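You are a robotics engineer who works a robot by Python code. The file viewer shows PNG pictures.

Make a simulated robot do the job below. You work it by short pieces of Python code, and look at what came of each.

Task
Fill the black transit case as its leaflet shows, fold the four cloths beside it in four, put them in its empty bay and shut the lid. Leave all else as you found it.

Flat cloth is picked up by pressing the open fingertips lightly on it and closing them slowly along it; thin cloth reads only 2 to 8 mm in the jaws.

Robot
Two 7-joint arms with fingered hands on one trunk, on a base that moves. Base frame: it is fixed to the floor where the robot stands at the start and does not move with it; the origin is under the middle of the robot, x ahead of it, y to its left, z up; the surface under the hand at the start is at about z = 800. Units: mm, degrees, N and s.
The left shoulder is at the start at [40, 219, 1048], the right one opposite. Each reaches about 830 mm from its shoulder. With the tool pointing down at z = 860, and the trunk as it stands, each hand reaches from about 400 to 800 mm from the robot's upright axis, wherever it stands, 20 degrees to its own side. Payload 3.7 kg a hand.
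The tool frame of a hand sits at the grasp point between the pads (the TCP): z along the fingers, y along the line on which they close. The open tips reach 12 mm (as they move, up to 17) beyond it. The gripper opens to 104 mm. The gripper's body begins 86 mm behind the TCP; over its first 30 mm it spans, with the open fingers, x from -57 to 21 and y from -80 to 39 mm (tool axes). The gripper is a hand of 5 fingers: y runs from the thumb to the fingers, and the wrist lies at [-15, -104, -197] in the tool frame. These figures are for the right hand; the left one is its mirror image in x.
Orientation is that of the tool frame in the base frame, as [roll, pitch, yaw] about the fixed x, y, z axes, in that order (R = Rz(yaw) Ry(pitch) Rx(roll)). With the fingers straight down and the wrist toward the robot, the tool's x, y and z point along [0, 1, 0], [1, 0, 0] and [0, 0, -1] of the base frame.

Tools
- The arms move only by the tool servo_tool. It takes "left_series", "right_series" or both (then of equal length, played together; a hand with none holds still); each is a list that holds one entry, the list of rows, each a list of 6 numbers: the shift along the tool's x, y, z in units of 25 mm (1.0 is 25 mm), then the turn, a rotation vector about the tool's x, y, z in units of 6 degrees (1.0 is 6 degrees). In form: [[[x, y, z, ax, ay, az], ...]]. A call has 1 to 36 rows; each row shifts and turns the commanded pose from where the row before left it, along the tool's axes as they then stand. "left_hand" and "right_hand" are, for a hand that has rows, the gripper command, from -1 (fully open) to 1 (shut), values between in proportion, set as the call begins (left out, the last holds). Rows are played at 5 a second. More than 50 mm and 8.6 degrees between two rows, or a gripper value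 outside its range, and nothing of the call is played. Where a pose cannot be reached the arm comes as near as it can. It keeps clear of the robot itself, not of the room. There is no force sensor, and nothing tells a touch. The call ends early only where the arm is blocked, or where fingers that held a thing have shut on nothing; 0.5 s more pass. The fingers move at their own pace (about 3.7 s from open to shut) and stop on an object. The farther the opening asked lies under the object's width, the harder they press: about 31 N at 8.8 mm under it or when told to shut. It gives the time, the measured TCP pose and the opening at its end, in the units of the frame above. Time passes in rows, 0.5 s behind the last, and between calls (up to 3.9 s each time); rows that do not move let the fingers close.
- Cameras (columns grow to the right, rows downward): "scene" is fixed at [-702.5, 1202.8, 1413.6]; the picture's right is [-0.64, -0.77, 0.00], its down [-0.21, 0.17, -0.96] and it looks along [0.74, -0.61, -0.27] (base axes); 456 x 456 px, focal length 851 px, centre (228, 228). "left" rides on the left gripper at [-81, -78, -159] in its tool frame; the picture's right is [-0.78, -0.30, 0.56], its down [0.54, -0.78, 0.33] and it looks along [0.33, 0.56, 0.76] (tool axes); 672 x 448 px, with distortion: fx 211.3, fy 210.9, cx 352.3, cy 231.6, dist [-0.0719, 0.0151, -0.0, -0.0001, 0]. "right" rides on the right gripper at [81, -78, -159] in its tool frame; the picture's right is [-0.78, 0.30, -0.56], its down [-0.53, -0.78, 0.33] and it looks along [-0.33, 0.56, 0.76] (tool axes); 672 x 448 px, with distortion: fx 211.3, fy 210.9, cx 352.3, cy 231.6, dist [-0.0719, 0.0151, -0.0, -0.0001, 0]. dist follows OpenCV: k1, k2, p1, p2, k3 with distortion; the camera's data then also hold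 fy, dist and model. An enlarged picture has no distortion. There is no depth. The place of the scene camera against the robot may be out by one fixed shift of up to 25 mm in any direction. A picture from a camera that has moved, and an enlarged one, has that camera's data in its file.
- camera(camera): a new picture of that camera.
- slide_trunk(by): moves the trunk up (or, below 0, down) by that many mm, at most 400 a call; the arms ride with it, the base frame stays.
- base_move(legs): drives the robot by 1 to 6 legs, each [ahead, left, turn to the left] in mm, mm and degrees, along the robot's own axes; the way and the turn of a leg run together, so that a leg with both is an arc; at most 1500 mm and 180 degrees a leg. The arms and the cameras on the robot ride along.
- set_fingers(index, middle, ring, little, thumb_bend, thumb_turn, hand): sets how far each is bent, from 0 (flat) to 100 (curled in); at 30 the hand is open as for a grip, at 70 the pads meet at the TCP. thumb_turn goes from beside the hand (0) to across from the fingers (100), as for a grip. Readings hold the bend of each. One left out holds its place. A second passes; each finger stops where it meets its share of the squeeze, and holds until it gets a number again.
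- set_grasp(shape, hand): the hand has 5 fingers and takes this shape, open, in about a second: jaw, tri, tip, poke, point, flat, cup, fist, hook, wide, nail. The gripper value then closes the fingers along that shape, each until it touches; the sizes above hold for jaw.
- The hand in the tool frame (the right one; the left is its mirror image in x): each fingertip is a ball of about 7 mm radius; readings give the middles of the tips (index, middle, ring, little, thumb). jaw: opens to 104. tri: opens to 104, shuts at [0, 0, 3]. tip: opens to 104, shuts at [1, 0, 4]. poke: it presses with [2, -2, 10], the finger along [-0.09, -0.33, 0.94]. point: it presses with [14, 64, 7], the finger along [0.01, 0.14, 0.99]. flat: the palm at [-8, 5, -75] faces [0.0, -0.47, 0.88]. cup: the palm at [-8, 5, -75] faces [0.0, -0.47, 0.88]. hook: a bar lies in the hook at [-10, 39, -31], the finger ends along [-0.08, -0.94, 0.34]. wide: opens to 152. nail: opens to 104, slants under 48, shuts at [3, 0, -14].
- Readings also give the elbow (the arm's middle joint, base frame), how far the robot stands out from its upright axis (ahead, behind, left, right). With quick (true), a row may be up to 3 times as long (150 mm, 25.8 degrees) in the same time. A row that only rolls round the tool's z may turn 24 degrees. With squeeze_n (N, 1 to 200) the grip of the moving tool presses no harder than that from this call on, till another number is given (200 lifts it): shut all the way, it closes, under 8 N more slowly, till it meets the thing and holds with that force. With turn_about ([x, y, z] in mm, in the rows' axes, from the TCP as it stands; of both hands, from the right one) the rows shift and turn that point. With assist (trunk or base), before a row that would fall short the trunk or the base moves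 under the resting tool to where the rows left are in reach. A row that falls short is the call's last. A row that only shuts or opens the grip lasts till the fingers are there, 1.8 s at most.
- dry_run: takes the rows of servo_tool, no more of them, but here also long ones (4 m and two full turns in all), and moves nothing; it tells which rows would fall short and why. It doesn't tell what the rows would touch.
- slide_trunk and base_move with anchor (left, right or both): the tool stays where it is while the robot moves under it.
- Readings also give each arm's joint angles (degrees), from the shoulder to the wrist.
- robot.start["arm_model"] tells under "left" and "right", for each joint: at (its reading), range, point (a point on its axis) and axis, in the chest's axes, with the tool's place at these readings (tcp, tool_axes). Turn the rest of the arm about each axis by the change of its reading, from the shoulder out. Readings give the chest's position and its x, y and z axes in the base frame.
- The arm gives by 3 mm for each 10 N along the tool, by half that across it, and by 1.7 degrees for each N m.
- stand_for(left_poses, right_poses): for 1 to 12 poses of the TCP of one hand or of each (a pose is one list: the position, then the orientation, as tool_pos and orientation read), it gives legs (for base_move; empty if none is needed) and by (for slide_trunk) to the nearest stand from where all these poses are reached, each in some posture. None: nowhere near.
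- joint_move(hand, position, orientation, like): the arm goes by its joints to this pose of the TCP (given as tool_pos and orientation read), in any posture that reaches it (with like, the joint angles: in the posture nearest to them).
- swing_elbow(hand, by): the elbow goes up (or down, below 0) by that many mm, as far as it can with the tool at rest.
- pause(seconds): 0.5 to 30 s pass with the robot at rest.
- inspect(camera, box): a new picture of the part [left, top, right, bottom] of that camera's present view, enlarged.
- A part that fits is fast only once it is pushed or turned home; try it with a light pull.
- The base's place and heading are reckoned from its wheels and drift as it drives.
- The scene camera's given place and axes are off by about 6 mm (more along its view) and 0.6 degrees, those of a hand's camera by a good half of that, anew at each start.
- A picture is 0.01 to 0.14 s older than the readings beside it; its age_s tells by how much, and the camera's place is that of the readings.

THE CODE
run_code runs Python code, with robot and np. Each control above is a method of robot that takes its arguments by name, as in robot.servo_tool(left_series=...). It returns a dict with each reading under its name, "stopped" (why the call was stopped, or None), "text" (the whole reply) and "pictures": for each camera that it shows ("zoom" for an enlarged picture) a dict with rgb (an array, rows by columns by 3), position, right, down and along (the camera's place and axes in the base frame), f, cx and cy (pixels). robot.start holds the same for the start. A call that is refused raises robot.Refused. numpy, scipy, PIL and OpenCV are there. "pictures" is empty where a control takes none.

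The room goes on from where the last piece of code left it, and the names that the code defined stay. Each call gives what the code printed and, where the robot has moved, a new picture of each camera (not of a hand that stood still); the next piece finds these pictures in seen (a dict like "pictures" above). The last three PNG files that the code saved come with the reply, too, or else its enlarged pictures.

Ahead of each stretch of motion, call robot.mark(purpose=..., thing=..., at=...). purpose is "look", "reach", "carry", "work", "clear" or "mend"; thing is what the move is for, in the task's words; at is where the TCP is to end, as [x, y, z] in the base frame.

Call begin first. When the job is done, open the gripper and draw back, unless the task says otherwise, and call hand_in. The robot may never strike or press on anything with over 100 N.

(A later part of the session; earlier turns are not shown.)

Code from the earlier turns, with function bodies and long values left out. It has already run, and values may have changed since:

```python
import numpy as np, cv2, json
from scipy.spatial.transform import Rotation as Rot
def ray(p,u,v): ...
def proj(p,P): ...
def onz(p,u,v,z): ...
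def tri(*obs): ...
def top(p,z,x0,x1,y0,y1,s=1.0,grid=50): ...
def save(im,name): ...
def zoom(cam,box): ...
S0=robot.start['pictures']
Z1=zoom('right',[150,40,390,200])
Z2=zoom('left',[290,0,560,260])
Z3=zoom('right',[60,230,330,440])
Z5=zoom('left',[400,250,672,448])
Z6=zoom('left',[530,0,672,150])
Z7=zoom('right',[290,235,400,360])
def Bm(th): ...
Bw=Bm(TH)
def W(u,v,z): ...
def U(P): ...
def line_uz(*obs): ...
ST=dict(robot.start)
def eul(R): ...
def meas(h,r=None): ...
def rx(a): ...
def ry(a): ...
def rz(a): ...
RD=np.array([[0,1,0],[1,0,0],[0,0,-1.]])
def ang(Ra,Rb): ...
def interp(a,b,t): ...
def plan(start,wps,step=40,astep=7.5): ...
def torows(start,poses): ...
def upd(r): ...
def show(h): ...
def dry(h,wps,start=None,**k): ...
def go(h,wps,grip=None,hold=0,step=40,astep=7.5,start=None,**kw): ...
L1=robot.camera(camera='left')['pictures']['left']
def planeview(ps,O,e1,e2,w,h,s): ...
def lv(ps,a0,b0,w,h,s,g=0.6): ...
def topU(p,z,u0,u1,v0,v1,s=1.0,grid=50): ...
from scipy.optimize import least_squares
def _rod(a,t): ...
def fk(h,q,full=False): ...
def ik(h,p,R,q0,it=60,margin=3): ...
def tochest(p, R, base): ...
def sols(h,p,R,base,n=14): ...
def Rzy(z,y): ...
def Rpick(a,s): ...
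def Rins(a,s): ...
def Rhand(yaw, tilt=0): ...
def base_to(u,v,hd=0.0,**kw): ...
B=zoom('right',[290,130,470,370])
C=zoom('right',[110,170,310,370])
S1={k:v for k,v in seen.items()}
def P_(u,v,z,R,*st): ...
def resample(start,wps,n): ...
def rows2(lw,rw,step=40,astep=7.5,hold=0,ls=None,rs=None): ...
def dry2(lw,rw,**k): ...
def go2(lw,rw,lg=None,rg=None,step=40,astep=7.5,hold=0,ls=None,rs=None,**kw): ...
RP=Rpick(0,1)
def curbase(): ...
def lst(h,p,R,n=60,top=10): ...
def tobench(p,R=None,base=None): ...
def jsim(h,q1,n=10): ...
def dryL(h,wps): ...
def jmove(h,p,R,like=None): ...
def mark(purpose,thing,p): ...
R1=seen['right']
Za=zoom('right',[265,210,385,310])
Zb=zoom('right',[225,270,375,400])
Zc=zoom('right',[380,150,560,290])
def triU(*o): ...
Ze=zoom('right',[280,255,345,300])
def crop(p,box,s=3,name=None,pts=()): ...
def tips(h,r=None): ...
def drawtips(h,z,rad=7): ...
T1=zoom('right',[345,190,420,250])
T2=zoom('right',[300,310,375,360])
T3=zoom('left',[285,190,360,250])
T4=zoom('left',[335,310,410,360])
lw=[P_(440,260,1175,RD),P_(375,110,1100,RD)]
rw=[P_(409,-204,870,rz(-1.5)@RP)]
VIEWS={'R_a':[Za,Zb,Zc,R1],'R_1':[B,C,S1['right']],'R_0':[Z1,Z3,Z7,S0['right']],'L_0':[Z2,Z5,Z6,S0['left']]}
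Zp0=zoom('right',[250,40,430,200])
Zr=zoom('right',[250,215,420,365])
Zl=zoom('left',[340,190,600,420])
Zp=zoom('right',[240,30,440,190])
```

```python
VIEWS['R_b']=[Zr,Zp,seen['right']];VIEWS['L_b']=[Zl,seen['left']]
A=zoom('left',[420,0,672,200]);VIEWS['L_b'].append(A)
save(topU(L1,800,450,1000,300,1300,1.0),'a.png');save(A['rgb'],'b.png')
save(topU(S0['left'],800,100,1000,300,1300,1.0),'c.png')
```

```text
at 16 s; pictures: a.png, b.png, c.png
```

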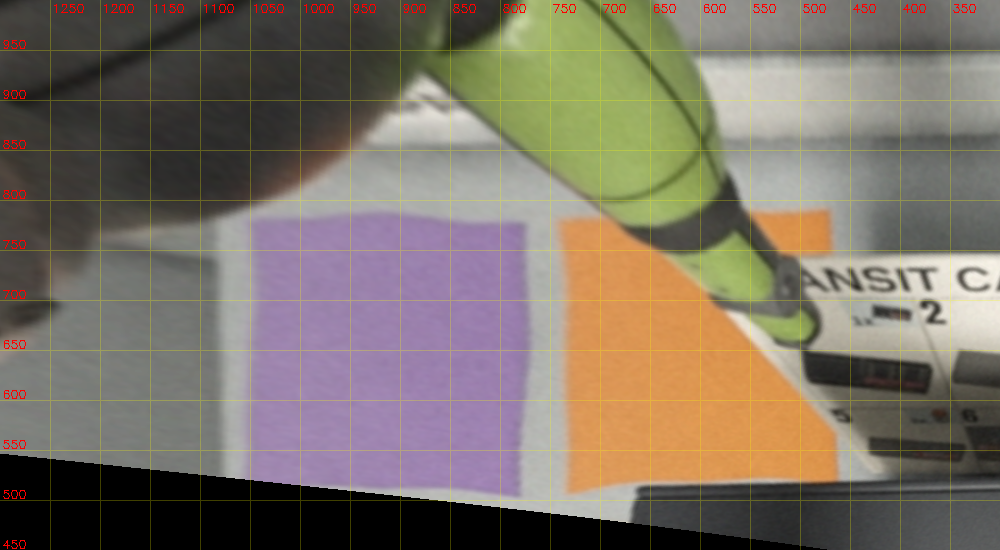

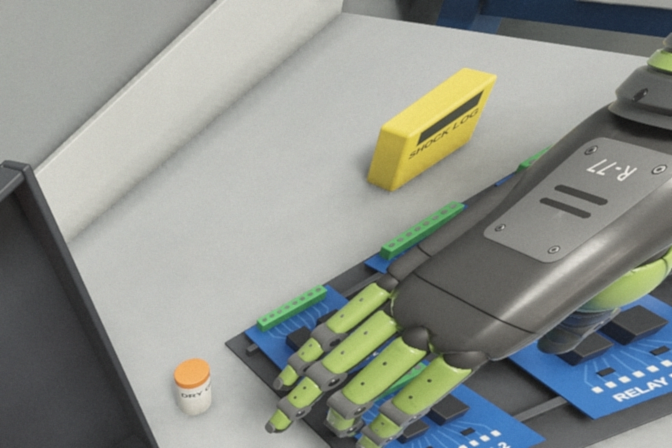

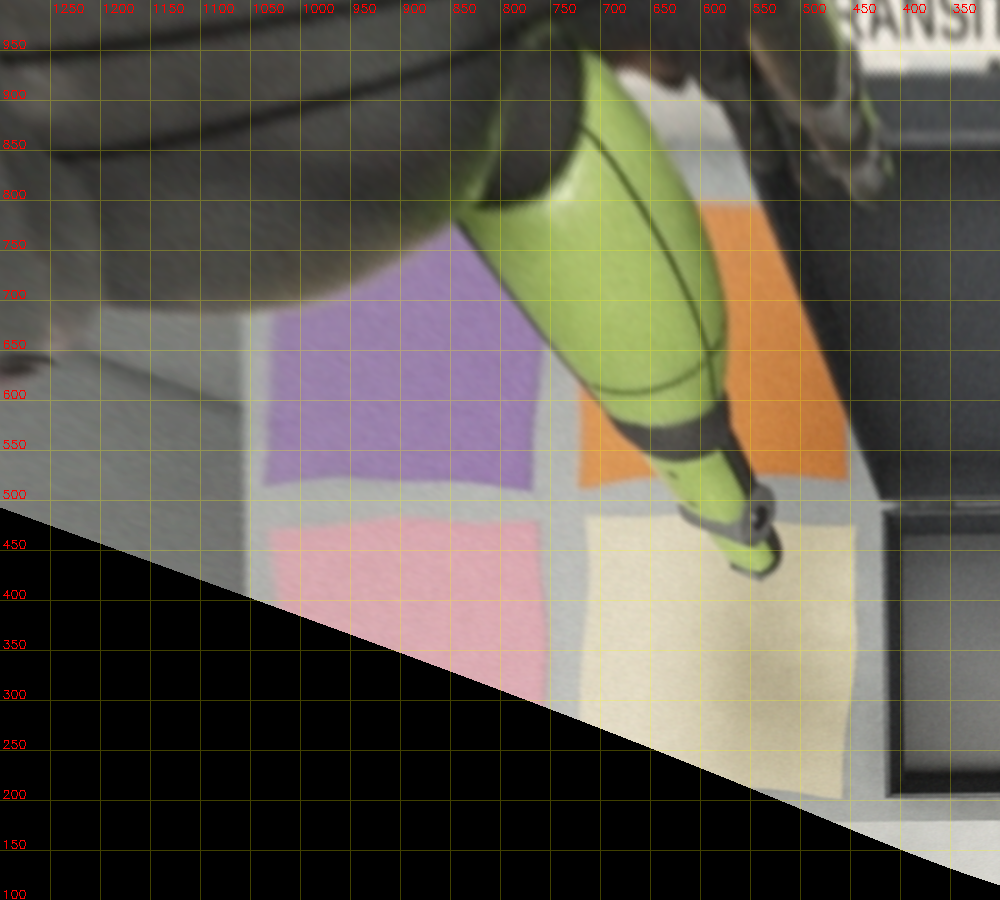

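```python
def pads(p,z,u0,u1,v0,v1,s=6):
    im=topU(p,z,u0,u1,v0,v1,s,grid=0).astype(int)
    m=((im[...,0]>170)&(im[...,1]>170)).astype(np.uint8)
    m=cv2.morphologyEx(m,cv2.MORPH_OPEN,np.ones((int(1.8*s),int(1.8*s)),np.uint8))
    n,lab,st,ce=cv2.connectedComponentsWithStats(m)
    out=[(u1-c[1]/s,v1-c[0]/s) for c,a in zip(ce[1:],st[1:,4]) if 7<a/s/s<22]
    out=sorted(out,key=lambda t:-t[1]);return [proj(p,W(a,b,z)) for a,b in out]
pa=pads(Za,815,375,400,-240,-170);pb=pads(Zr,815,375,400,-240,-170);print(len(pa),len(pb))
for a,b in zip(pa,pb): print(triU((Za,*a),(Zr,*b)))
print('BL',triU((Za,256,72),(Zr,256,63)),'BR',triU((Za,152,247),(Zr,169,227)),'mat',triU((Za,241,44),(Zr,244,37)),'b5BL',triU((Za,108,321),(Zr,129,299)))
print('tube in scene',proj(S0['scene'],onz(A,195,405,803)),U(onz(A,195,405,803)))
```

```text
8 8
(array([ 387.3, -180.3,  812.9]), [0.4, 0.4])
(array([ 386.7, -187. ,  814.2]), [0.4, 0.4])
(array([ 386.7, -193.1,  813.9]), [0.4, 0.4])
(array([ 386.4, -199.3,  814.2]), [0.4, 0.4])
(array([ 386.2, -205.4,  814.2]), [0.4, 0.4])
(array([ 385.8, -211.7,  814.7]), [0.4, 0.4])
(array([ 385.9, -217.6,  813.9]), [0.4, 0.4])
(array([ 385.6, -223.9,  814.5]), [0.4, 0.4])
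BL (array([ 369.8, -169.5,  818.2]), [0.5, 0.5]) BR (array([ 368.5, -236.5,  814.3]), [0.2, 0.2]) mat (array([ 363.1, -154.9,  804.5]), [0.2, 0.2]) b5BL (array([ 368.2, -260. ,  810.9]), [0.3, 0.3])
tube in scene [280.2 283.5] [ 539.2 -106.1  803. ]
at 16 s; pictures: none, as the robot has not moved
```

```python
ZB=814.0
def boardfit(p,u,v,z=ZB):
    # u,v rough centre of the row of pads
    px=pads(p,z,u-14,u+14,v-34,v+34);q=np.array([U(onz(p,*a,z))[:2] for a in px])
    c=q.mean(0);d=np.linalg.svd(q-c)[2][0];d=d*np.sign(d[1]);yaw=np.degrees(np.arctan2(-d[0],d[1]))
    b=np.array([d[1],-d[0]]);print('pads',len(q),'span',round(np.linalg.norm(q[0]-q[-1]),1),'bottom mid',c-17.2*b,'yaw',round(yaw,1))
    return c-17.2*b,yaw
bm,yw=boardfit(Zr,386,-202);boardfit(Za,386,-202)
def pickpose(bm,yw,z,along=41,side=0):
    p=np.r_[bm,z]+rz(yw)@[along,side,0];return p,rz(yw)@RP
p,R=pickpose(bm,yw,815.3)
mark('reach','relay board',p)
r=upd(robot.set_fingers(hand='right',index=38,middle=38,thumb_bend=41))
print(ST['right_fingertips'],ST['right_bend'],ST['right_finger_gap'])
r=go('right',[P_(p[0],p[1],838,R,20),P_(*p,R,9)],squeeze_n=15)
Zr=zoom('right',[270,170,440,370])
```

```text
pads 8 span 42.9 bottom mid [ 368.8 -202. ] yaw -1.8
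pads 8 span 43.0 bottom mid [ 369.5 -201.5] yaw -1.8
[[6.1, 46.9, 3.9], [-11.4, 48.5, 3.7], [-31.4, 89.4, -15.4], [-49.8, 70.8, -31.8], [2.4, -46.2, 2.5]] [38.0, 38.0, 8.0, 9.0, 36.0, 97.0] 79.7
right uvz [ 410.  -202.8  815.1] eul [179.9   0.1 178.5] gap 78.7 q [81.9, 37.6, -84.5, 90.9, 107.3, -61.2, -41.9] elbow [ 226.8 -528.6 1011.9] t 18.2
  err [ 0.2  0.4 -0.2] 0.3
at 18 s; pictures: scene, right, 067_zoom.png
```

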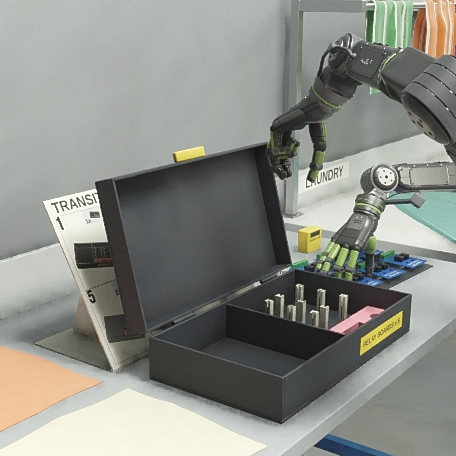

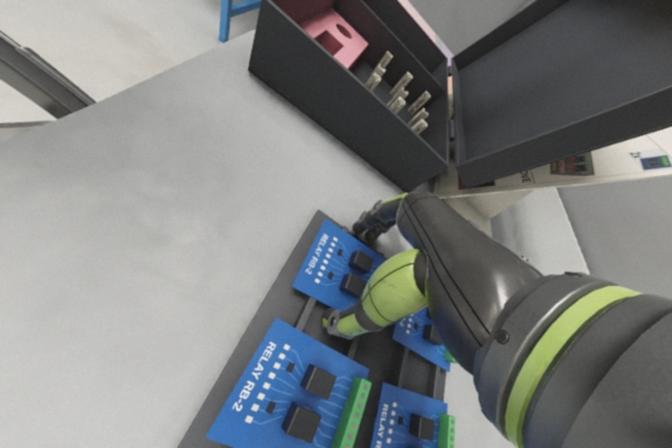

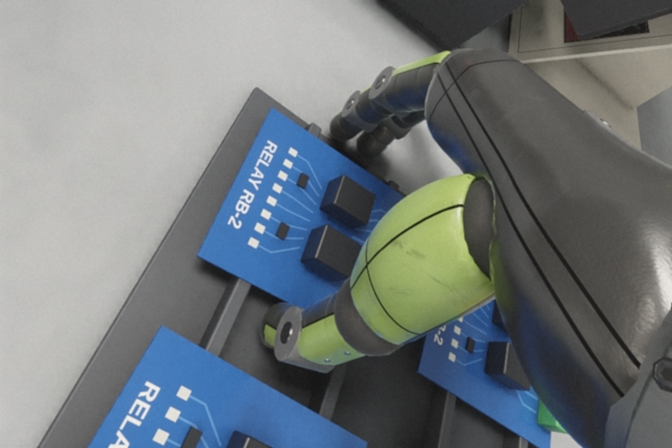

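```python
VIEWS['R_c']=[Zr,seen['right']]
boardfit(Zr,386,-202)
pc=pads(Zr,814,375,400,-240,-170);pb=pads(VIEWS['R_b'][0],814,375,400,-240,-170)
print([triU((Za,*a),(VIEWS['R_b'][0],*b),(Zr,*c))[0] for a,b,c in zip(pa,pb,pc)])
T1=zoom('right',[335,195,410,255]);T2=zoom('right',[295,290,370,350])
save(np.hstack([drawtips('right',T1),drawtips('right',T2)]),'a.png')
print([U(t) for t in tips('right')])
```

```text
pads 8 span 42.7 bottom mid [ 367.4 -202.1] yaw -1.8
[array([ 388.8, -176.6,  805.9]), array([ 388.6, -183. ,  806. ]), array([ 388.4, -189.6,  806.2]), array([ 388.1, -196. ,  806.5]), array([ 387.9, -202.2,  806.2]), array([ 387.8, -208.6,  806.2]), array([ 387.5, -214.9,  806.2]), array([ 387.2, -221.6,  806.8])]
[array([ 405.2, -155.8,  811.3]), array([ 422.7, -154.6,  811.5]), array([ 443.7, -114.3,  830.7]), array([ 462.7, -130.5,  849.3]), array([ 407. , -247.3,  812.2])]
at 18 s; pictures: a.png
```

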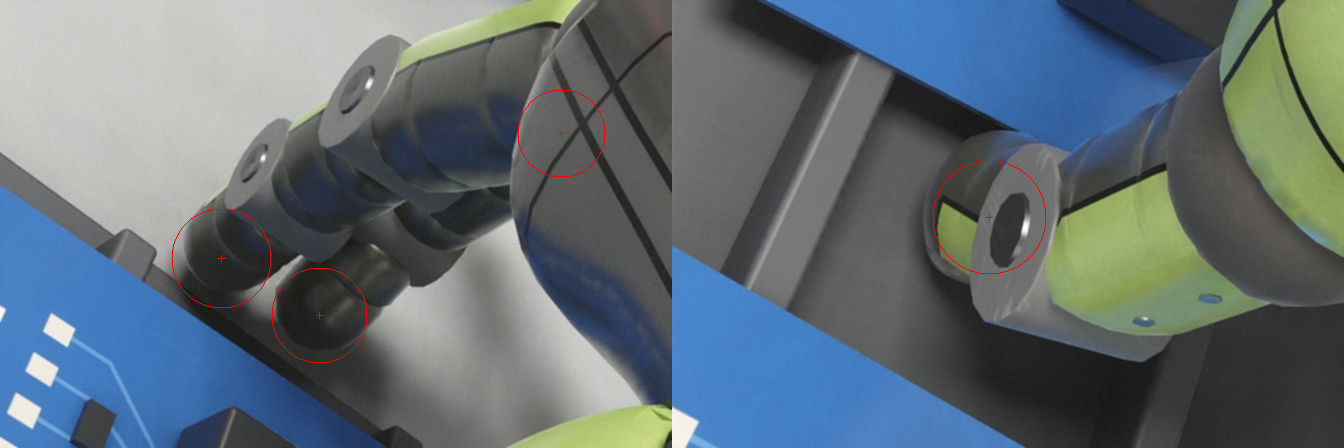

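```python
Q1=zoom('left',[505,150,625,240]);Q2=zoom('scene',[305,235,381,311])
VIEWS['L_b'].append(Q1)
save(drawtips('right',Q1),'a.png');save(drawtips('right',Q2),'b.png')
```

```text
at 18 s; pictures: a.png, b.png
```

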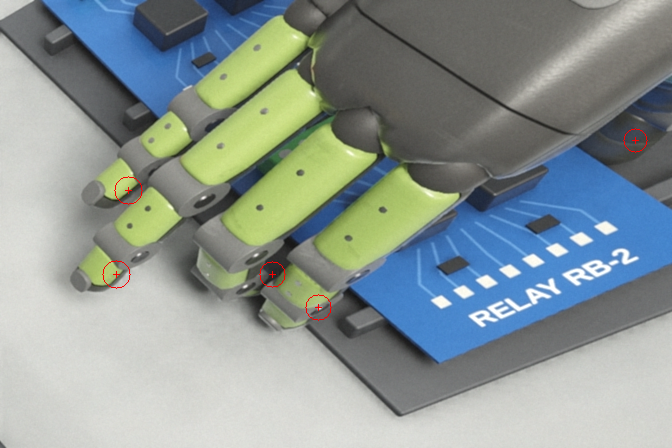

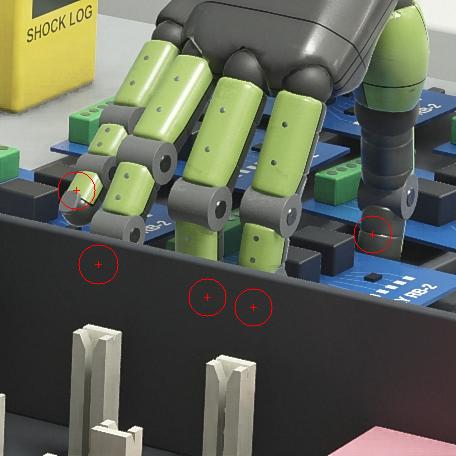

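```python
r=upd(robot.set_fingers(hand='right',index=56,middle=56,thumb_bend=56))
print(r['text'][:200]);print(ST['right_fingertips'],ST['right_bend'],ST['right_finger_gap'])
Zg=zoom('right',[270,190,420,350])
```

```text
t: 19.4
left_tool_pos: [336.4, 197.7, 1100.3]
left_orientation: [-180.0, 0.1, 104.0]
left_finger_gap: 36.7
left_shape: tri
left_bend: [56.0, 56.0, 95.0, 96.0, 56.0, 100.0]
left_fingertips: [[-9.6, 26.
[[7.3, 39.8, 4.9], [-12.6, 33.6, 4.5], [-31.4, 89.4, -15.4], [-50.8, 73.7, -34.0], [5.1, -35.5, 4.8]] [45.0, 49.0, 8.0, 4.0, 35.0, 97.0] 60.5
at 19 s; pictures: scene, right, 074_zoom.png
```

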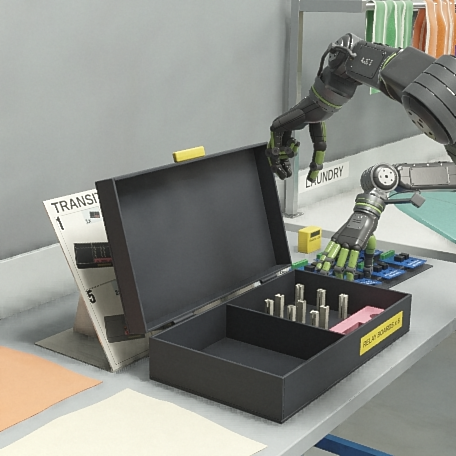

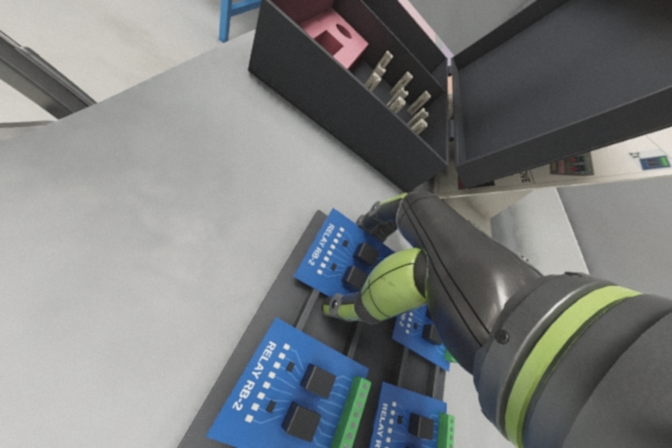

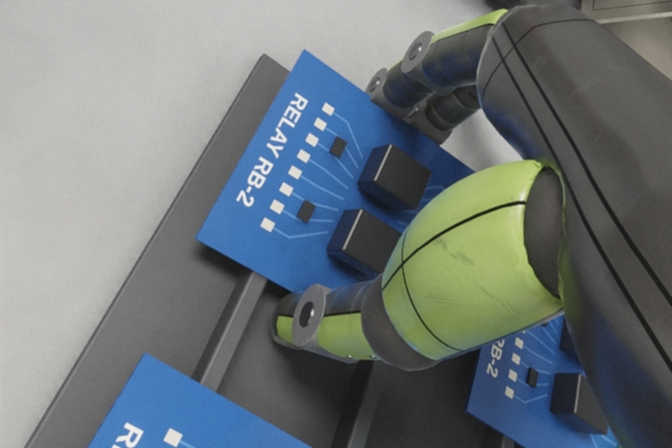

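```python
Q1=zoom('left',[505,150,625,240]);Q2=zoom('scene',[305,235,381,311])
T1=zoom('right',[330,190,405,255]);T2=zoom('right',[295,275,370,335])
save(np.hstack([drawtips('right',T1),drawtips('right',T2)]),'c.png')
save(Q1['rgb'],'a.png');save(Q2['rgb'],'b.png');show('right')
```

```text
right uvz [ 410.2 -202.9  816. ] eul [179.9   0.1 178.5] gap 60.5 q [82.0, 37.6, -84.5, 90.9, 107.3, -61.3, -41.9] elbow [ 226.8 -528.5 1013.1] t 19.4
at 19 s; pictures: c.png, a.png, b.png
```

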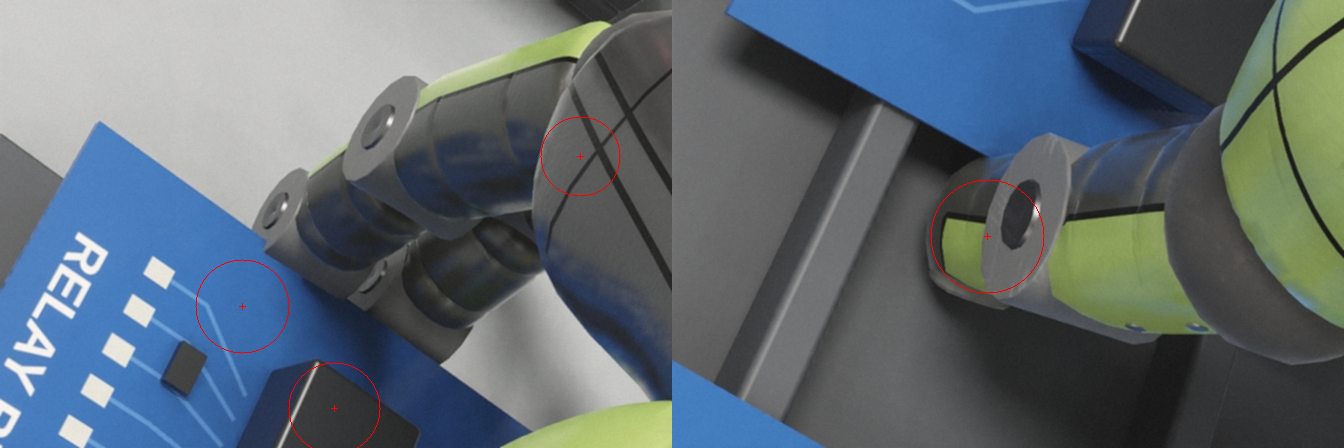

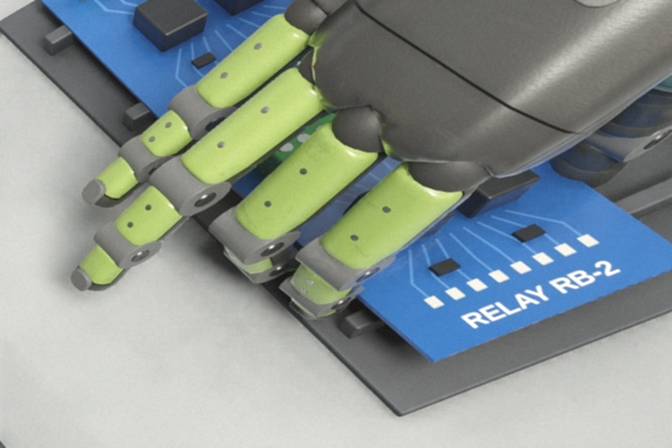

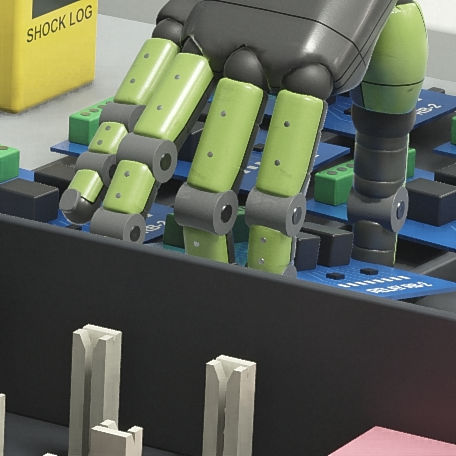

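```python
from scipy.ndimage import map_coordinates
# board frame: x up the board (to the green block), y to its left seen from the face, z face normal; origin bottom middle of the face
PADS=np.array([[17.3,21.55-43.1*i/7,0] for i in range(8)])
def blueness(p):
    im=p['rgb'].astype(np.float32);im=cv2.GaussianBlur(im,(0,0),0.8)
    return (im[...,2]-im[...,0])/(im[...,2]+im[...,0]+25)
def bx(T,X): return np.asarray(X,float)@T[1].T+T[0]
def Tadd(T,x): return (T[0]+x[:3],Rot.from_rotvec(np.radians(x[3:6])).as_matrix()@T[1])
def findpads(p,T):
    im=planeview([p],bx(T,[32,35,0]),T[1]@[0,-1,0],T[1]@[-1,0,0],70,30,8).astype(float)
    g=np.minimum(im[...,0],im[...,1]);g=cv2.GaussianBlur(g,(0,0),1.5)
    bg=np.median(g);thr=bg+0.55*(np.percentile(g,99)-bg)
    m=cv2.morphologyEx((g>thr).astype(np.uint8),cv2.MORPH_OPEN,np.ones((15,15),np.uint8))
    n,lab,st,ce=cv2.connectedComponentsWithStats(m)
    c=[(32-q[1]/8,35-q[0]/8) for q,a in zip(ce[1:],st[1:,4]) if 6<a/64<24]
    out=[]
    if len(c)==8:
        c=sorted(c,key=lambda t:-t[1]);out=[(PADS[i],proj(p,bx(T,[*c[i],0]))) for i in range(8)]
    else:
        for q in c:
            d=np.linalg.norm(PADS[:,:2]-q,axis=1);i=d.argmin()
            if d[i]<2.2: out.append((PADS[i],proj(p,bx(T,[*q,0]))))
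    return out
def findedges(p,T,rng_mm,bl):
    out=[];H,Wd=bl.shape
    E=[([0,w,0],[-1,0,0]) for w in np.linspace(-33,33,23)]+[([b,s*35,0],[0,s,0]) for b in np.linspace(2,88,30) for s in (1,-1)]+[([90,w,0],[1,0,0]) for w in (-33.5,-32,-30.5,30.5,32,33.5)]
    ts=np.arange(-rng_mm-1.5,rng_mm+1.5,0.1);camb=T[1].T@(p['position']-T[0])
    for X,nv in E:
        X=np.array(X,float);nv=np.array(nv,float)
        if (camb-X)@nv>0: X=X+[0,0,-1.6]   # the board's rim faces the camera
        uv=proj(p,bx(T,X+ts[:,None]*nv))
        if uv.min()<2 or uv[:,0].max()>Wd-3 or uv[:,1].max()>H-3: continue
        v=map_coordinates(bl,[uv[:,1],uv[:,0]],order=1)
        ins=np.median(v[:10]);outv=np.median(v[-10:])
        if ins<0.25 or outv>ins-0.2 or outv>0.2: continue
        mid=(ins+outv)/2;k=np.where((v[:-1]>=mid)&(v[1:]<mid))[0]
        if len(k)!=1: continue
        k=k[0];f=(v[k]-mid)/(v[k]-v[k+1]);q=uv[k]+(uv[k+1]-uv[k])*f
        tv=np.cross([0,0,1],nv);d=proj(p,bx(T,X+tv))-proj(p,bx(T,X-tv));n2=np.array([d[1],-d[0]]);n2/=np.linalg.norm(n2)
        out.append((X,q,n2))
    return out
def fitboard(ps,T,clicks=(),rngs=(4,2,1,0.7),prior=None,usepads=True,name=None):
    bls=[blueness(p) for p in ps]
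    def solve(T,pts,eds):
        def res(x):
            Tn=Tadd(T,x);r=[]
            for p,X,q,w in pts: r+=list(w*(proj(p,bx(Tn,X))-q)*np.linalg.norm(T[0]-p['position'])/p['f'])
            for p,X,Q,N in eds: r+=list(((proj(p,bx(Tn,X))-Q)*N).sum(1)*np.linalg.norm(T[0]-p['position'])/p['f'])
            r+=list(x*0.002)
            if prior: r+=list(prior(Tn))
            return np.array(r)
        s=least_squares(res,np.zeros(6),loss='cauchy',f_scale=0.3);return Tadd(T,s.x),s.fun
    if clicks: T,_=solve(T,[(p,np.array(X,float),np.array(q,float),0.1) for p,X,q in clicks],[])
    for g in rngs:
        pts=[];eds=[]
        for p,bl in zip(ps,bls):
            if usepads: pts+=[(p,X,q,1.5) for X,q in findpads(p,T)]
            e=findedges(p,T,g,bl)
            if e: eds.append((p,*[np.array(a) for a in zip(*e)]))
        T,f=solve(T,pts,eds)
    print('fit: pads',len(pts),'edges',[len(e[1]) for e in eds],'med res',round(float(np.median(np.abs(f))),2),'origin',U(T[0]),'eul',eul(Bw.T@T[1]))
    if name: save(np.hstack([drawboard(p,T,eds) for p in ps]),name)
    return T
def line3(im,p,a,b,col):
    q=proj(p,np.linspace(a,b,8));cv2.polylines(im,[np.round(q*8).astype(np.int32)],False,col,1,cv2.LINE_AA,3)
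def drawboard(p,T,eds=()):
    im=p['rgb'].copy();c=bx(T,[[0,35,0],[0,-35,0],[90,-35,0],[90,35,0]])
    for i in range(4): line3(im,p,c[i],c[(i+1)%4],(255,60,60))
    for e in eds:
        if e[0] is p:
            for q in e[2]: cv2.circle(im,(int(round(q[0])),int(round(q[1]))),1,(255,255,0),-1)
    out=np.zeros((456,im.shape[1],3),np.uint8);out[:im.shape[0]]=im;return out
T0=(W(369,-202,814),Bw@rz(-1.8))
for p in (Za,VIEWS['R_b'][0],Zr): fitboard([p],T0)
Tg=fitboard([Zg],T0,clicks=[(Zg,[0,35,0],(304,49)),(Zg,[0,-35,0],(196,237)),(Zg,PADS[0],(328,108)),(Zg,PADS[7],(267,225)),(Zg,[70,35,0],(470,170))],name='a.png')
```

```text
fit: pads 8 edges [87] med res 0.06 origin [ 369.6 -201.8  814.5] eul [ 0.1 -0.5 -1.7]
fit: pads 8 edges [74] med res 0.07 origin [ 369.1 -202.   813.4] eul [ 0.7 -0.6 -1.6]
fit: pads 8 edges [66] med res 0.1 origin [ 368.2 -201.4  812.2] eul [ 0.9 -0.6 -1.5]
fit: pads 8 edges [62] med res 0.07 origin [ 366.8 -195.1  819.3] eul [10.4 -0.5 -2.4]
at 19 s; pictures: a.png
```

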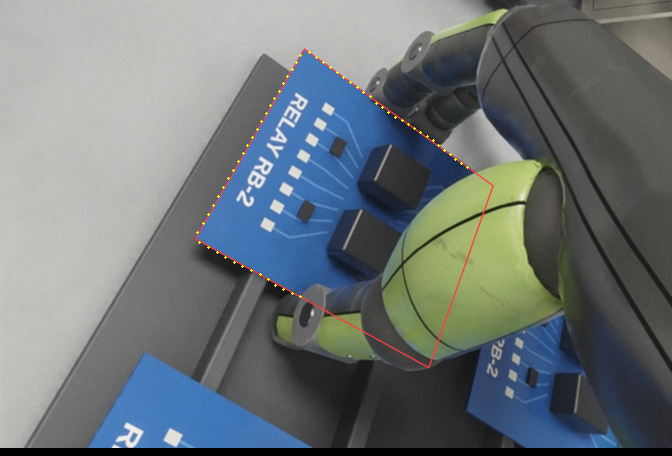

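```python
def rel(h,T):
    p,R=meas(h);return (R.T@(T[0]-p),R.T@T[1])
def ab(h,G,pose=None):
    p,R=pose or meas(h);return (p+R@G[0],R@G[1])
GR=rel('right',Tg);print(GR[0],eul(GR[1]))
mark('carry','relay board',(370,0,985))
p,R=meas('right')
r=go('right',[(p+[0,0,25],R,9)])
Zg=zoom('right',[270,190,420,350])
Tg=fitboard([Zg],ab('right',GR),name='a.png');GR=rel('right',Tg);print(GR[0],eul(GR[1]),ST['right_fingertips'])
```

```text
[43.6  6.6 -3.4] [-169.7    0.4 -179.1]
right uvz [ 410.  -203.   840.8] eul [179.9   0.1 178.5] gap 60.5 q [84.1, 37.8, -83.0, 91.4, 108.3, -63.7, -40.4] elbow [ 227.4 -529.7 1022.9] t 20.3
  err [-0.2 -0.1 -0.2] 0.0
fit: pads 8 edges [62] med res 0.09 origin [ 367.  -194.9  843.4] eul [12.7  0.5 -2.4]
[43.1  7.  -2.7] [-167.4   -0.6 -179.1] [[7.3, 39.8, 4.9], [-12.6, 33.6, 4.5], [-31.4, 89.4, -15.4], [-50.8, 73.7, -34.0], [5.1, -35.5, 4.8]]
at 20 s; pictures: scene, right, a.png
```

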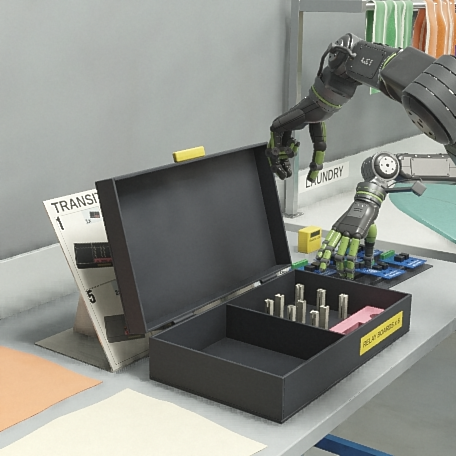

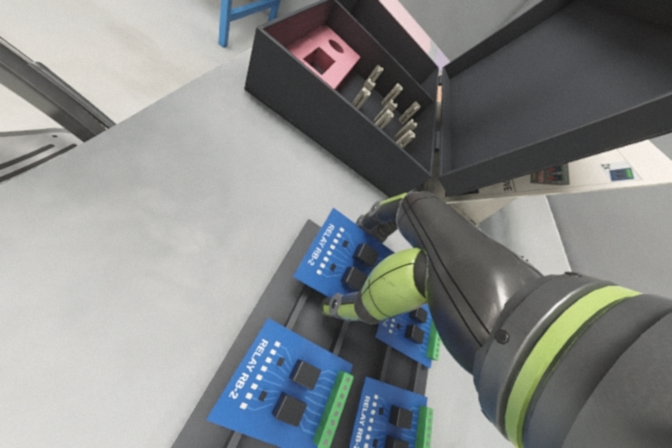

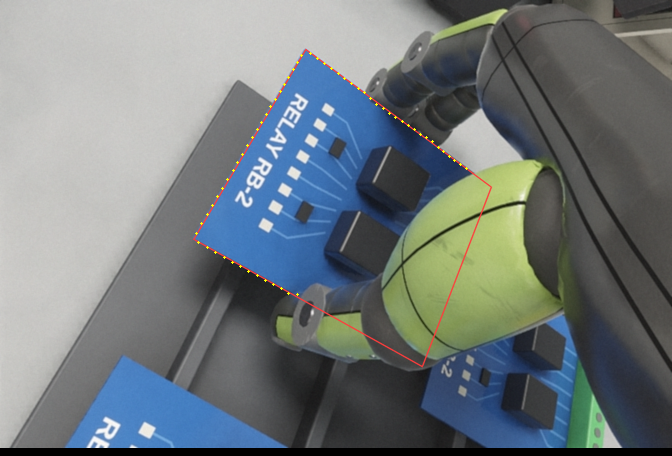

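```python
def drawbox(im,p,T,lo,hi,col=(255,0,0)):
    import itertools
    c=[np.array(x,float) for x in itertools.product(*zip(lo,hi))]
    for a in c:
        for b in c:
            if (a!=b).sum()==1 and (a<=b).all(): line3(im,p,bx(T,a),bx(T,b),col)
    return im
Ta=fitboard([Za],T0)
im=Ze['rgb'].copy();drawbox(im,Ze,Ta,(79,-27,0),(88,27,10));drawbox(im,Ze,Ta,(41,-21,0),(60,-5,12))
im2=Za['rgb'].copy();drawbox(im2,Za,Ta,(79,-27,0),(88,27,10));drawbox(im2,Za,Ta,(41,-21,0),(60,-5,12))
save(np.hstack([im,im2]),'a.png')
def boardR(yaw,tilt):
    Rb=rz(yaw)@ry(tilt);return Bw@np.c_[Rb@[0,0,1],Rb@[0,1,0],Rb@[-1,0,0]]
def toolfor(T,G):
    R=T[1]@G[1].T;return (T[0]-R@G[0],R)
RLB=np.array([[0,0,-1],[1,0,0],[0,-1,0.]])   # left tool axes in the board frame
def leftat(T,b=87.5,w=0,n=4.2): return (bx(T,[b,w,n]),T[1]@RLB)
for yaw,tilt,o in [(20,25,(345,0,945)),(20,30,(345,10,945)),(10,30,(345,10,945))]:
    TH_=(W(*o),boardR(yaw,tilt));pr=toolfor(TH_,GR)
    p,R=meas('right');mid=interp((p,R),pr,0.45);mid=(W(385,-150,960),mid[1])
    print(U(pr[0]),U(leftat(TH_)[0]),'cam',U(pr[0]+pr[1]@[81,-78,-159]))
    a,b,_,_=rows2([leftat(TH_,150)],[mid,pr]);n=len(a)
    a+=torows(leftat(TH_,150),plan(leftat(TH_,150),[leftat(TH_)],step=16));b+=[[0.]*6]*(len(a)-n)
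    print(len(a),robot.dry_run(left_series=[a],right_series=[b])['text'].split('\n')[0])
```

```text
fit: pads 8 edges [87] med res 0.06 origin [ 369.6 -201.8  814.5] eul [ 0.1 -0.5 -1.7]
[365.1   0.2 983.9] [ 376.2   11.3 1026.1] cam [ 201.4 -105.1  982.5]
14 left hand would fall short: row 10 (row 10: joint 2 at its end (1 is at the shoulder); short by 7.0 mm and 2.0 degrees; another posture of the arm reaches the last pose; with assist the robot looks for a place from which the rows are in reach)
[368.3  11.4 982.1] [ 382.7   23.7 1022.9] cam [205.  -93.8 997.2]
13 left hand would fall short: row 9 (row 9: joint 2 at its end (1 is at the shoulder); short by 8.0 mm and 3.0 degrees; another posture of the arm reaches the last pose; with assist the robot looks for a place from which the rows are in reach)
[368.1   7.3 982.1] [ 384.5   17.  1022.9] cam [189.2 -67.9 997.2]
13 left hand would fall short: row 8, 9 (row 8: joint 2 at its end (1 is at the shoulder); short by 6.0 mm and 2.0 degrees; another posture of the arm reaches the last pose; with assist the robot looks for a place from which the rows are in reach)
at 20 s; pictures: scene, a.png
```

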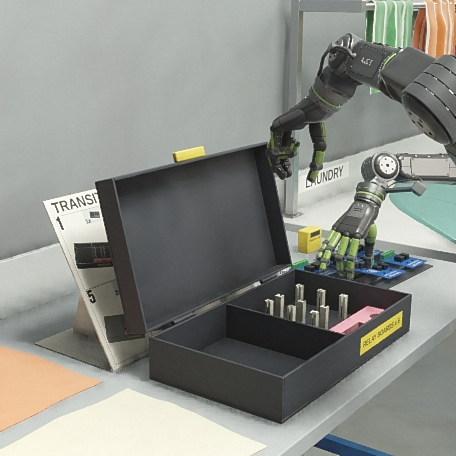

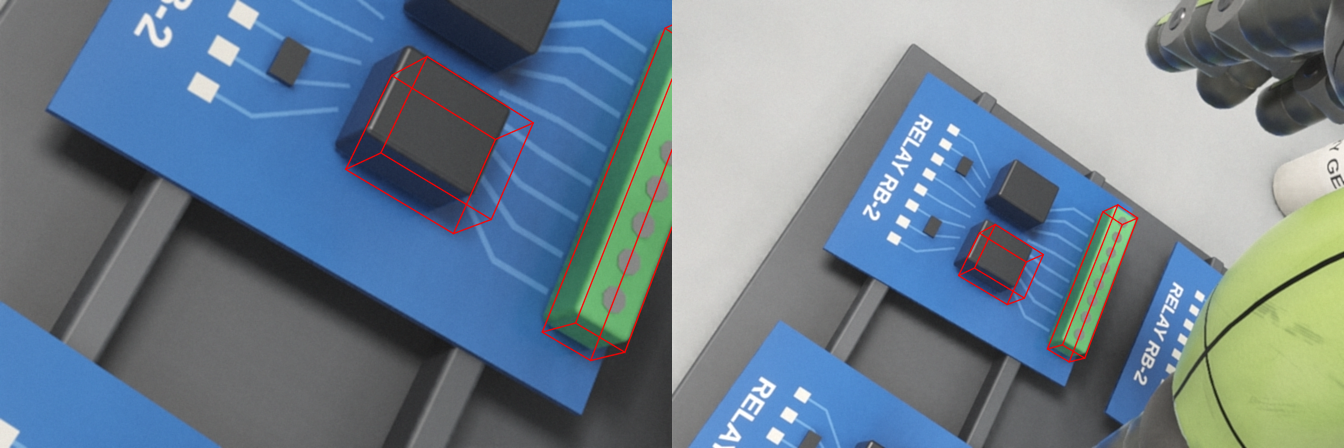

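```python
for yaw,tilt,o in [(20,25,(335,45,925)),(15,20,(345,45,925)),(25,25,(335,60,925))]:
    TH_=(W(*o),boardR(yaw,tilt));pr=toolfor(TH_,GR)
    p,R=meas('right');mid=interp((p,R),pr,0.4);mid=(W(385,-150,960),mid[1])
    print(U(pr[0]),U(leftat(TH_)[0]),'cam',U(pr[0]+pr[1]@[81,-78,-159]))
    a,b,_,_=rows2([leftat(TH_,135)],[mid,pr]);n=len(a)
    a+=torows(leftat(TH_,135),plan(leftat(TH_,135),[leftat(TH_)],step=16));b+=[[0.]*6]*(len(a)-n)
    print(len(a),robot.dry_run(left_series=[a],right_series=[b])['text'].split('\n')[0])
    q,ok=ik('left',*tochest(U(leftat(TH_,135)[0]),Bw.T@leftat(TH_,135)[1],curbase()),ST['left_joint angles']);print(q,ok)
    q,ok=ik('right',*tochest(U(pr[0]),Bw.T@pr[1],curbase()),[78,22,-71,115,60,-46,-44]);print(q,ok)
```

```text
[355.1  45.2 963.9] [ 366.2   56.3 1006.1] cam [191.4 -60.1 962.5]
13 every row is in reach
[-38.4 144.   56.1  90.3 118.8 -86.2  62.7] True
[ 78.    2.1 -76.7 115.6  24.5 -74.5 -16.3] True
[361.7  42.6 965.4] [ 370.1   51.7 1008.7] cam [190.2 -47.9 947.4]
13 every row is in reach
[-36.1 144.   55.8  94.  116.3 -82.4  61. ] True
[ 75.5   0.1 -78.3 115.7  14.5 -79.  -14.3] True
[355.   62.  963.9] [ 365.1   74.  1006.1] cam [201.1 -57.2 962.5]
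13 every row is in reach
[-33.6 144.   48.6  91.  121.7 -83.9  63.8] True
[ 78.    2.1 -76.5 113.4  27.3 -68.5 -20.2] True
at 20 s; pictures: scene
```

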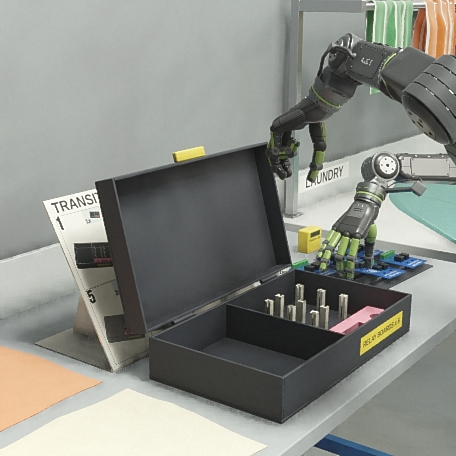

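```python
THO=(W(335,60,925),boardR(25,25));pr=toolfor(THO,GR)
p,R=meas('right');mid=(W(385,-150,960),interp((p,R),pr,0.4)[1])
mark('carry','relay board',U(pr[0]))
r=go2([leftat(THO,135)],[mid,pr],step=35,astep=7)
Zg=zoom('right',[270,160,440,350]);Zh=zoom('left',[320,190,500,370])
Tg=fitboard([Zg],ab('right',GR),name='a.png');GR=rel('right',Tg);print(GR[0],eul(GR[1]),ST['right_fingertips'])
save(drawboard(Zh,Tg),'b.png')
```

```text
left uvz [ 383.3   84.4 1049. ] eul [-155.2    0.   115. ] gap 36.7 q [-37.0, 141.5, 55.1, 91.4, 117.6, -87.9, 66.3] elbow [ 135.1  272.3 1246. ] t 23.7
  err [ 0.   1.9 -0.1] 0.2
right uvz [355.3  62.8 963. ] eul [-165.5   65.4 -152.9] gap 60.5 q [95.6, 4.2, -90.5, 113.6, 30.1, -59.2, -1.5] elbow [ 283.6 -355.2 1077.8] t 23.7
  err [ 0.3  0.8 -0.9] 0.2
fit: pads 8 edges [34] med res 0.08 origin [334.1  59.9 923.3] eul [ -2.2 -67.2  25. ]
[44.6  6.4 -3.6] [-169.6    1.6 -178.8] [[7.3, 39.8, 4.9], [-12.6, 33.6, 4.5], [-31.4, 89.4, -15.4], [-50.8, 73.7, -34.0], [5.1, -35.5, 4.8]]
at 24 s; pictures: scene, right, left, a.png, b.png
```

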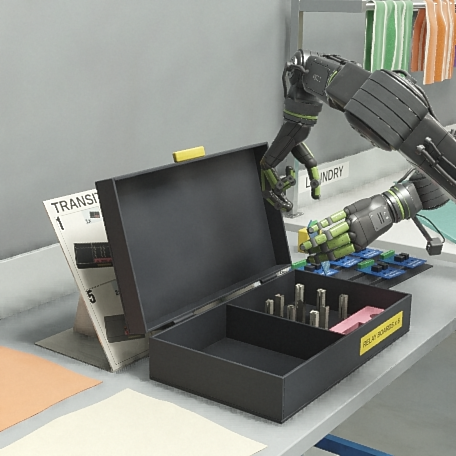

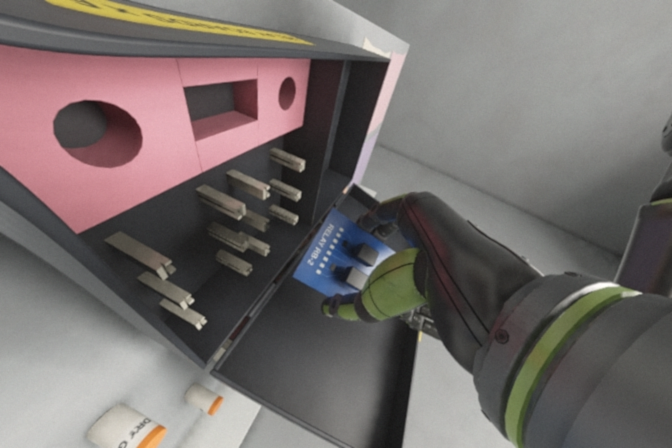

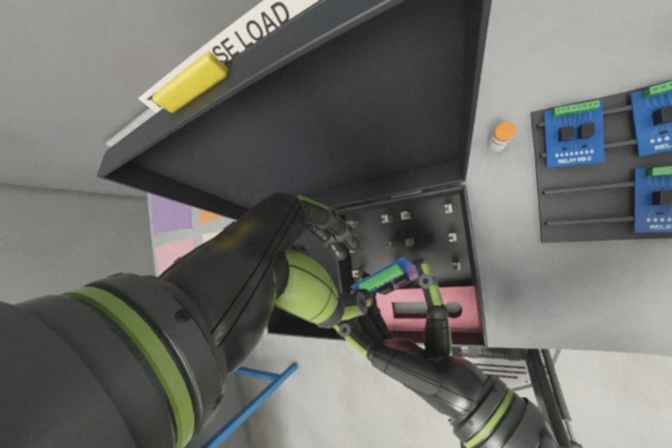

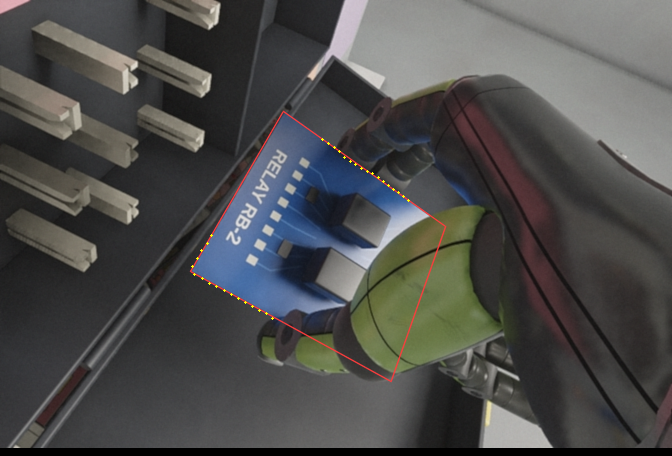

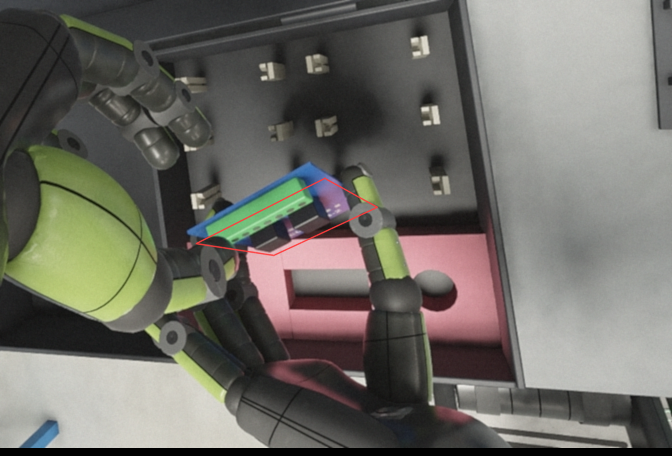

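```python
VIEWS['R_d']=[Zg,seen['right']];VIEWS['L_c']=[Zh,seen['left']]
p=seen['right'];print(U(p['position']),U(onz(p,110,425,802)),U(onz(p,195,393,802)),U(onz(seen['left'],498,146,802)))
A=zoom('right',[60,340,260,448]);B_=zoom('left',[470,90,672,400]);VIEWS['R_d'].append(A);VIEWS['L_c'].append(B_)
Zi=zoom('left',[340,235,450,325])
```

```text
[201.7 -55.3 960.6] [ 562.  -112.7  802. ] [748.3 -60.8 802. ] [ 538.3 -107.4  802. ]
at 24 s; pictures: 095_zoom.png, 096_zoom.png, 097_zoom.png
```

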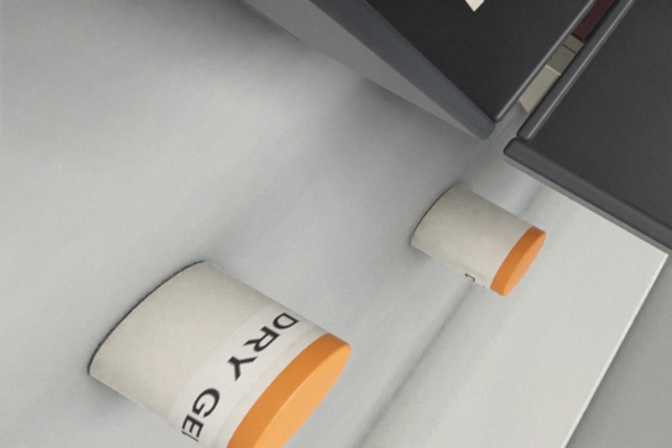

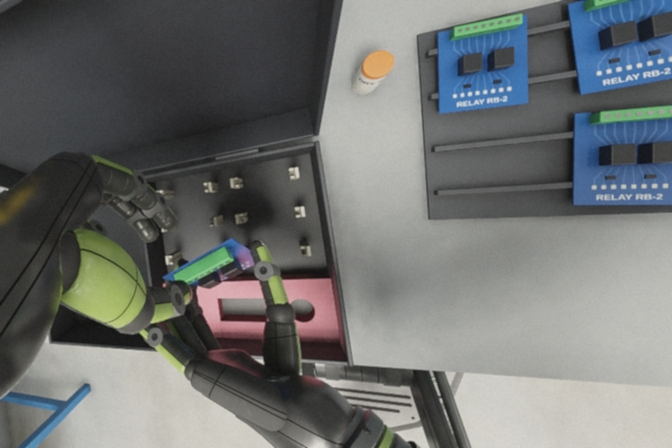

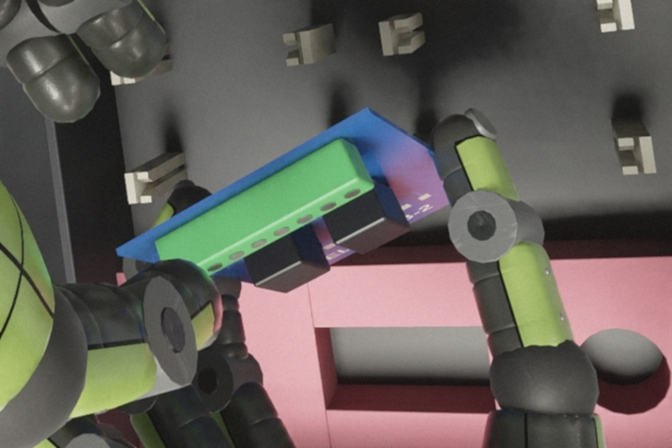

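```python
T3=zoom('left',[310,210,385,270]);T4=zoom('left',[320,280,395,335])
save(np.hstack([drawtips('left',T3,6.5),drawtips('left',T4,7)]),'a.png')
print(ST['left_fingertips'])
def fitpts(T,obs,wrot=2.0):
    def res(x):
        Tn=Tadd(T,x);r=[]
        for p,X,q in obs: r+=list((proj(p,bx(Tn,X))-q)*np.linalg.norm(T[0]-p['position'])/p['f']/0.25)
        return np.r_[r,x[3:]*wrot,x[:3]*0.01]
    s=least_squares(res,np.zeros(6));print('res',s.fun[:-6].round(1),'d',s.x);return Tadd(T,s.x)
Tl=fitpts(Tg,[(Zi,[90,-35,-1.6],(366,108)),(Zi,[90,35,-1.6],(117,249)),(Zi,PADS[7],(424,197)),(Zi,PADS[6],(409,205))],1.0)
im=Zi['rgb'].copy();drawbox(im,Zi,Tl,(0,-35,-1.6),(90,35,0));drawbox(im,Zi,Tl,(79,-25,0),(88,25,10));save(im,'b.png')
print(rel('left',Tl)[0],U(bx(Tl,[90,0,0])-bx(Tg,[90,0,0])))
```

```text
[[-9.6, 26.1, 4.6], [8.9, 25.3, 3.5], [24.6, -7.1, -54.5], [36.1, -7.8, -62.3], [0.5, -25.8, 2.0]]
res [ 0.1  0.4  0.  -0.2  2.7 -1.4 -2.9  1.2] d [ 1.9  4.5 -3.2 -0.8  1.1  1.6]
[  1.    8.1 138.3] [ 4.3  5.5 -4. ]
at 24 s; pictures: a.png, b.png
```

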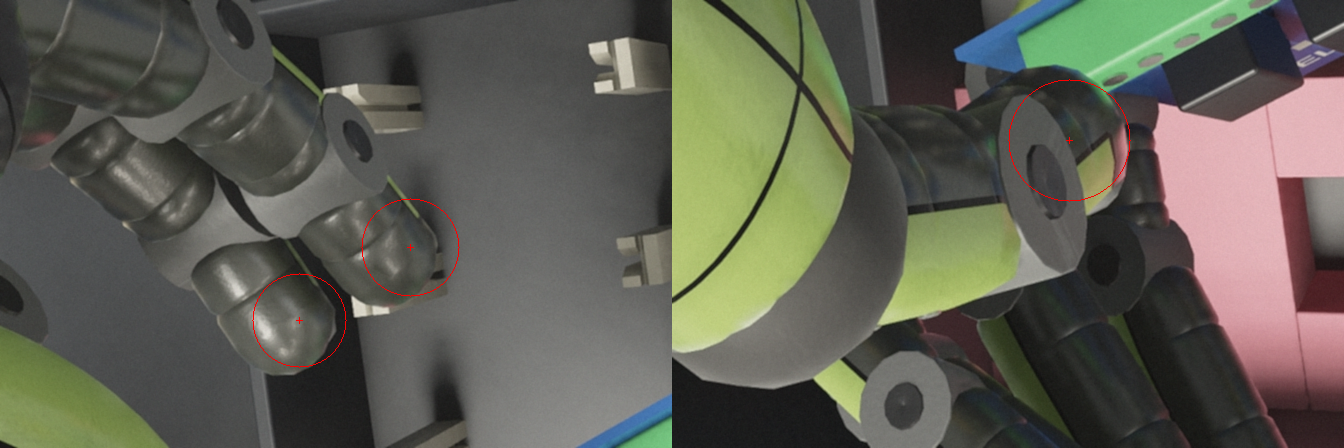

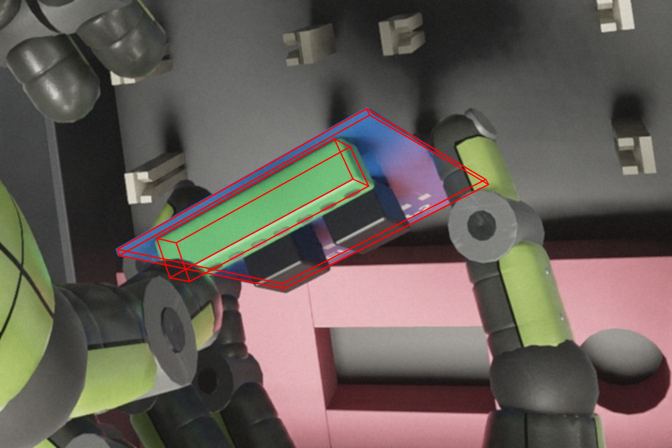

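```python
CORR={'left':np.array([2.1,-0.3,0.]),'right':np.array([-0.6,0.6,0.]),'scene':np.zeros(3)}
def fix(p,cam):
    if 'pos0' not in p: p['pos0']=np.array(p['position'],float)
    c=CORR[cam];p['position']=p['pos0']+c[0]*p['right']+c[1]*p['down']+c[2]*p['along'];p['cam']=cam;return p
def zoom(cam,box): return fix(robot.inspect(camera=cam,box=[int(b) for b in box])['pictures']['zoom'],cam)
def cam(c): return fix(robot.camera(camera=c)['pictures'][c],c)
for k,v in VIEWS.items():
    for p in v: fix(p,'right' if k[0]=='R' else 'left')
fix(Zi,'left')
Tl=fitpts(Tg,[(Zi,[90,-35,-1.6],(366,108)),(Zi,[90,35,-1.6],(117,249))],2.0)
DLR=bx(Tl,[85,0,0])-bx(Tg,[85,0,0]);print(U(DLR))
tg=leftat(Tl,87.5,0,4.7)
mark('reach','relay board',U(tg[0]))
r=go('left',[tg+(12,)],squeeze_n=20)
c=proj(S0['scene'],tg[0]);Q=zoom('scene',[c[0]-38,c[1]-30,c[0]+38,c[1]+46]);Zi=zoom('left',[310,215,420,330])
save(drawtips('left',Q),'a.png');save(Zi['rgb'],'b.png')
```

```text
res [ 0.4  0.7 -0.4 -0.8] d [ 3.9  3.9 -4.8  0.   0.1  1.4]
[ 4.4  3.5 -4.8]
left uvz [ 365.    74.9 1001.5] eul [-157.2    0.6  114.6] gap 36.7 q [-36.8, 138.5, 52.5, 103.5, 113.0, -80.4, 73.9] elbow [ 129.1  286.2 1238. ] t 25.7
  err [-0.2 -1.1  0.5] 0.3
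at 26 s; pictures: scene, left, a.png, b.png
```

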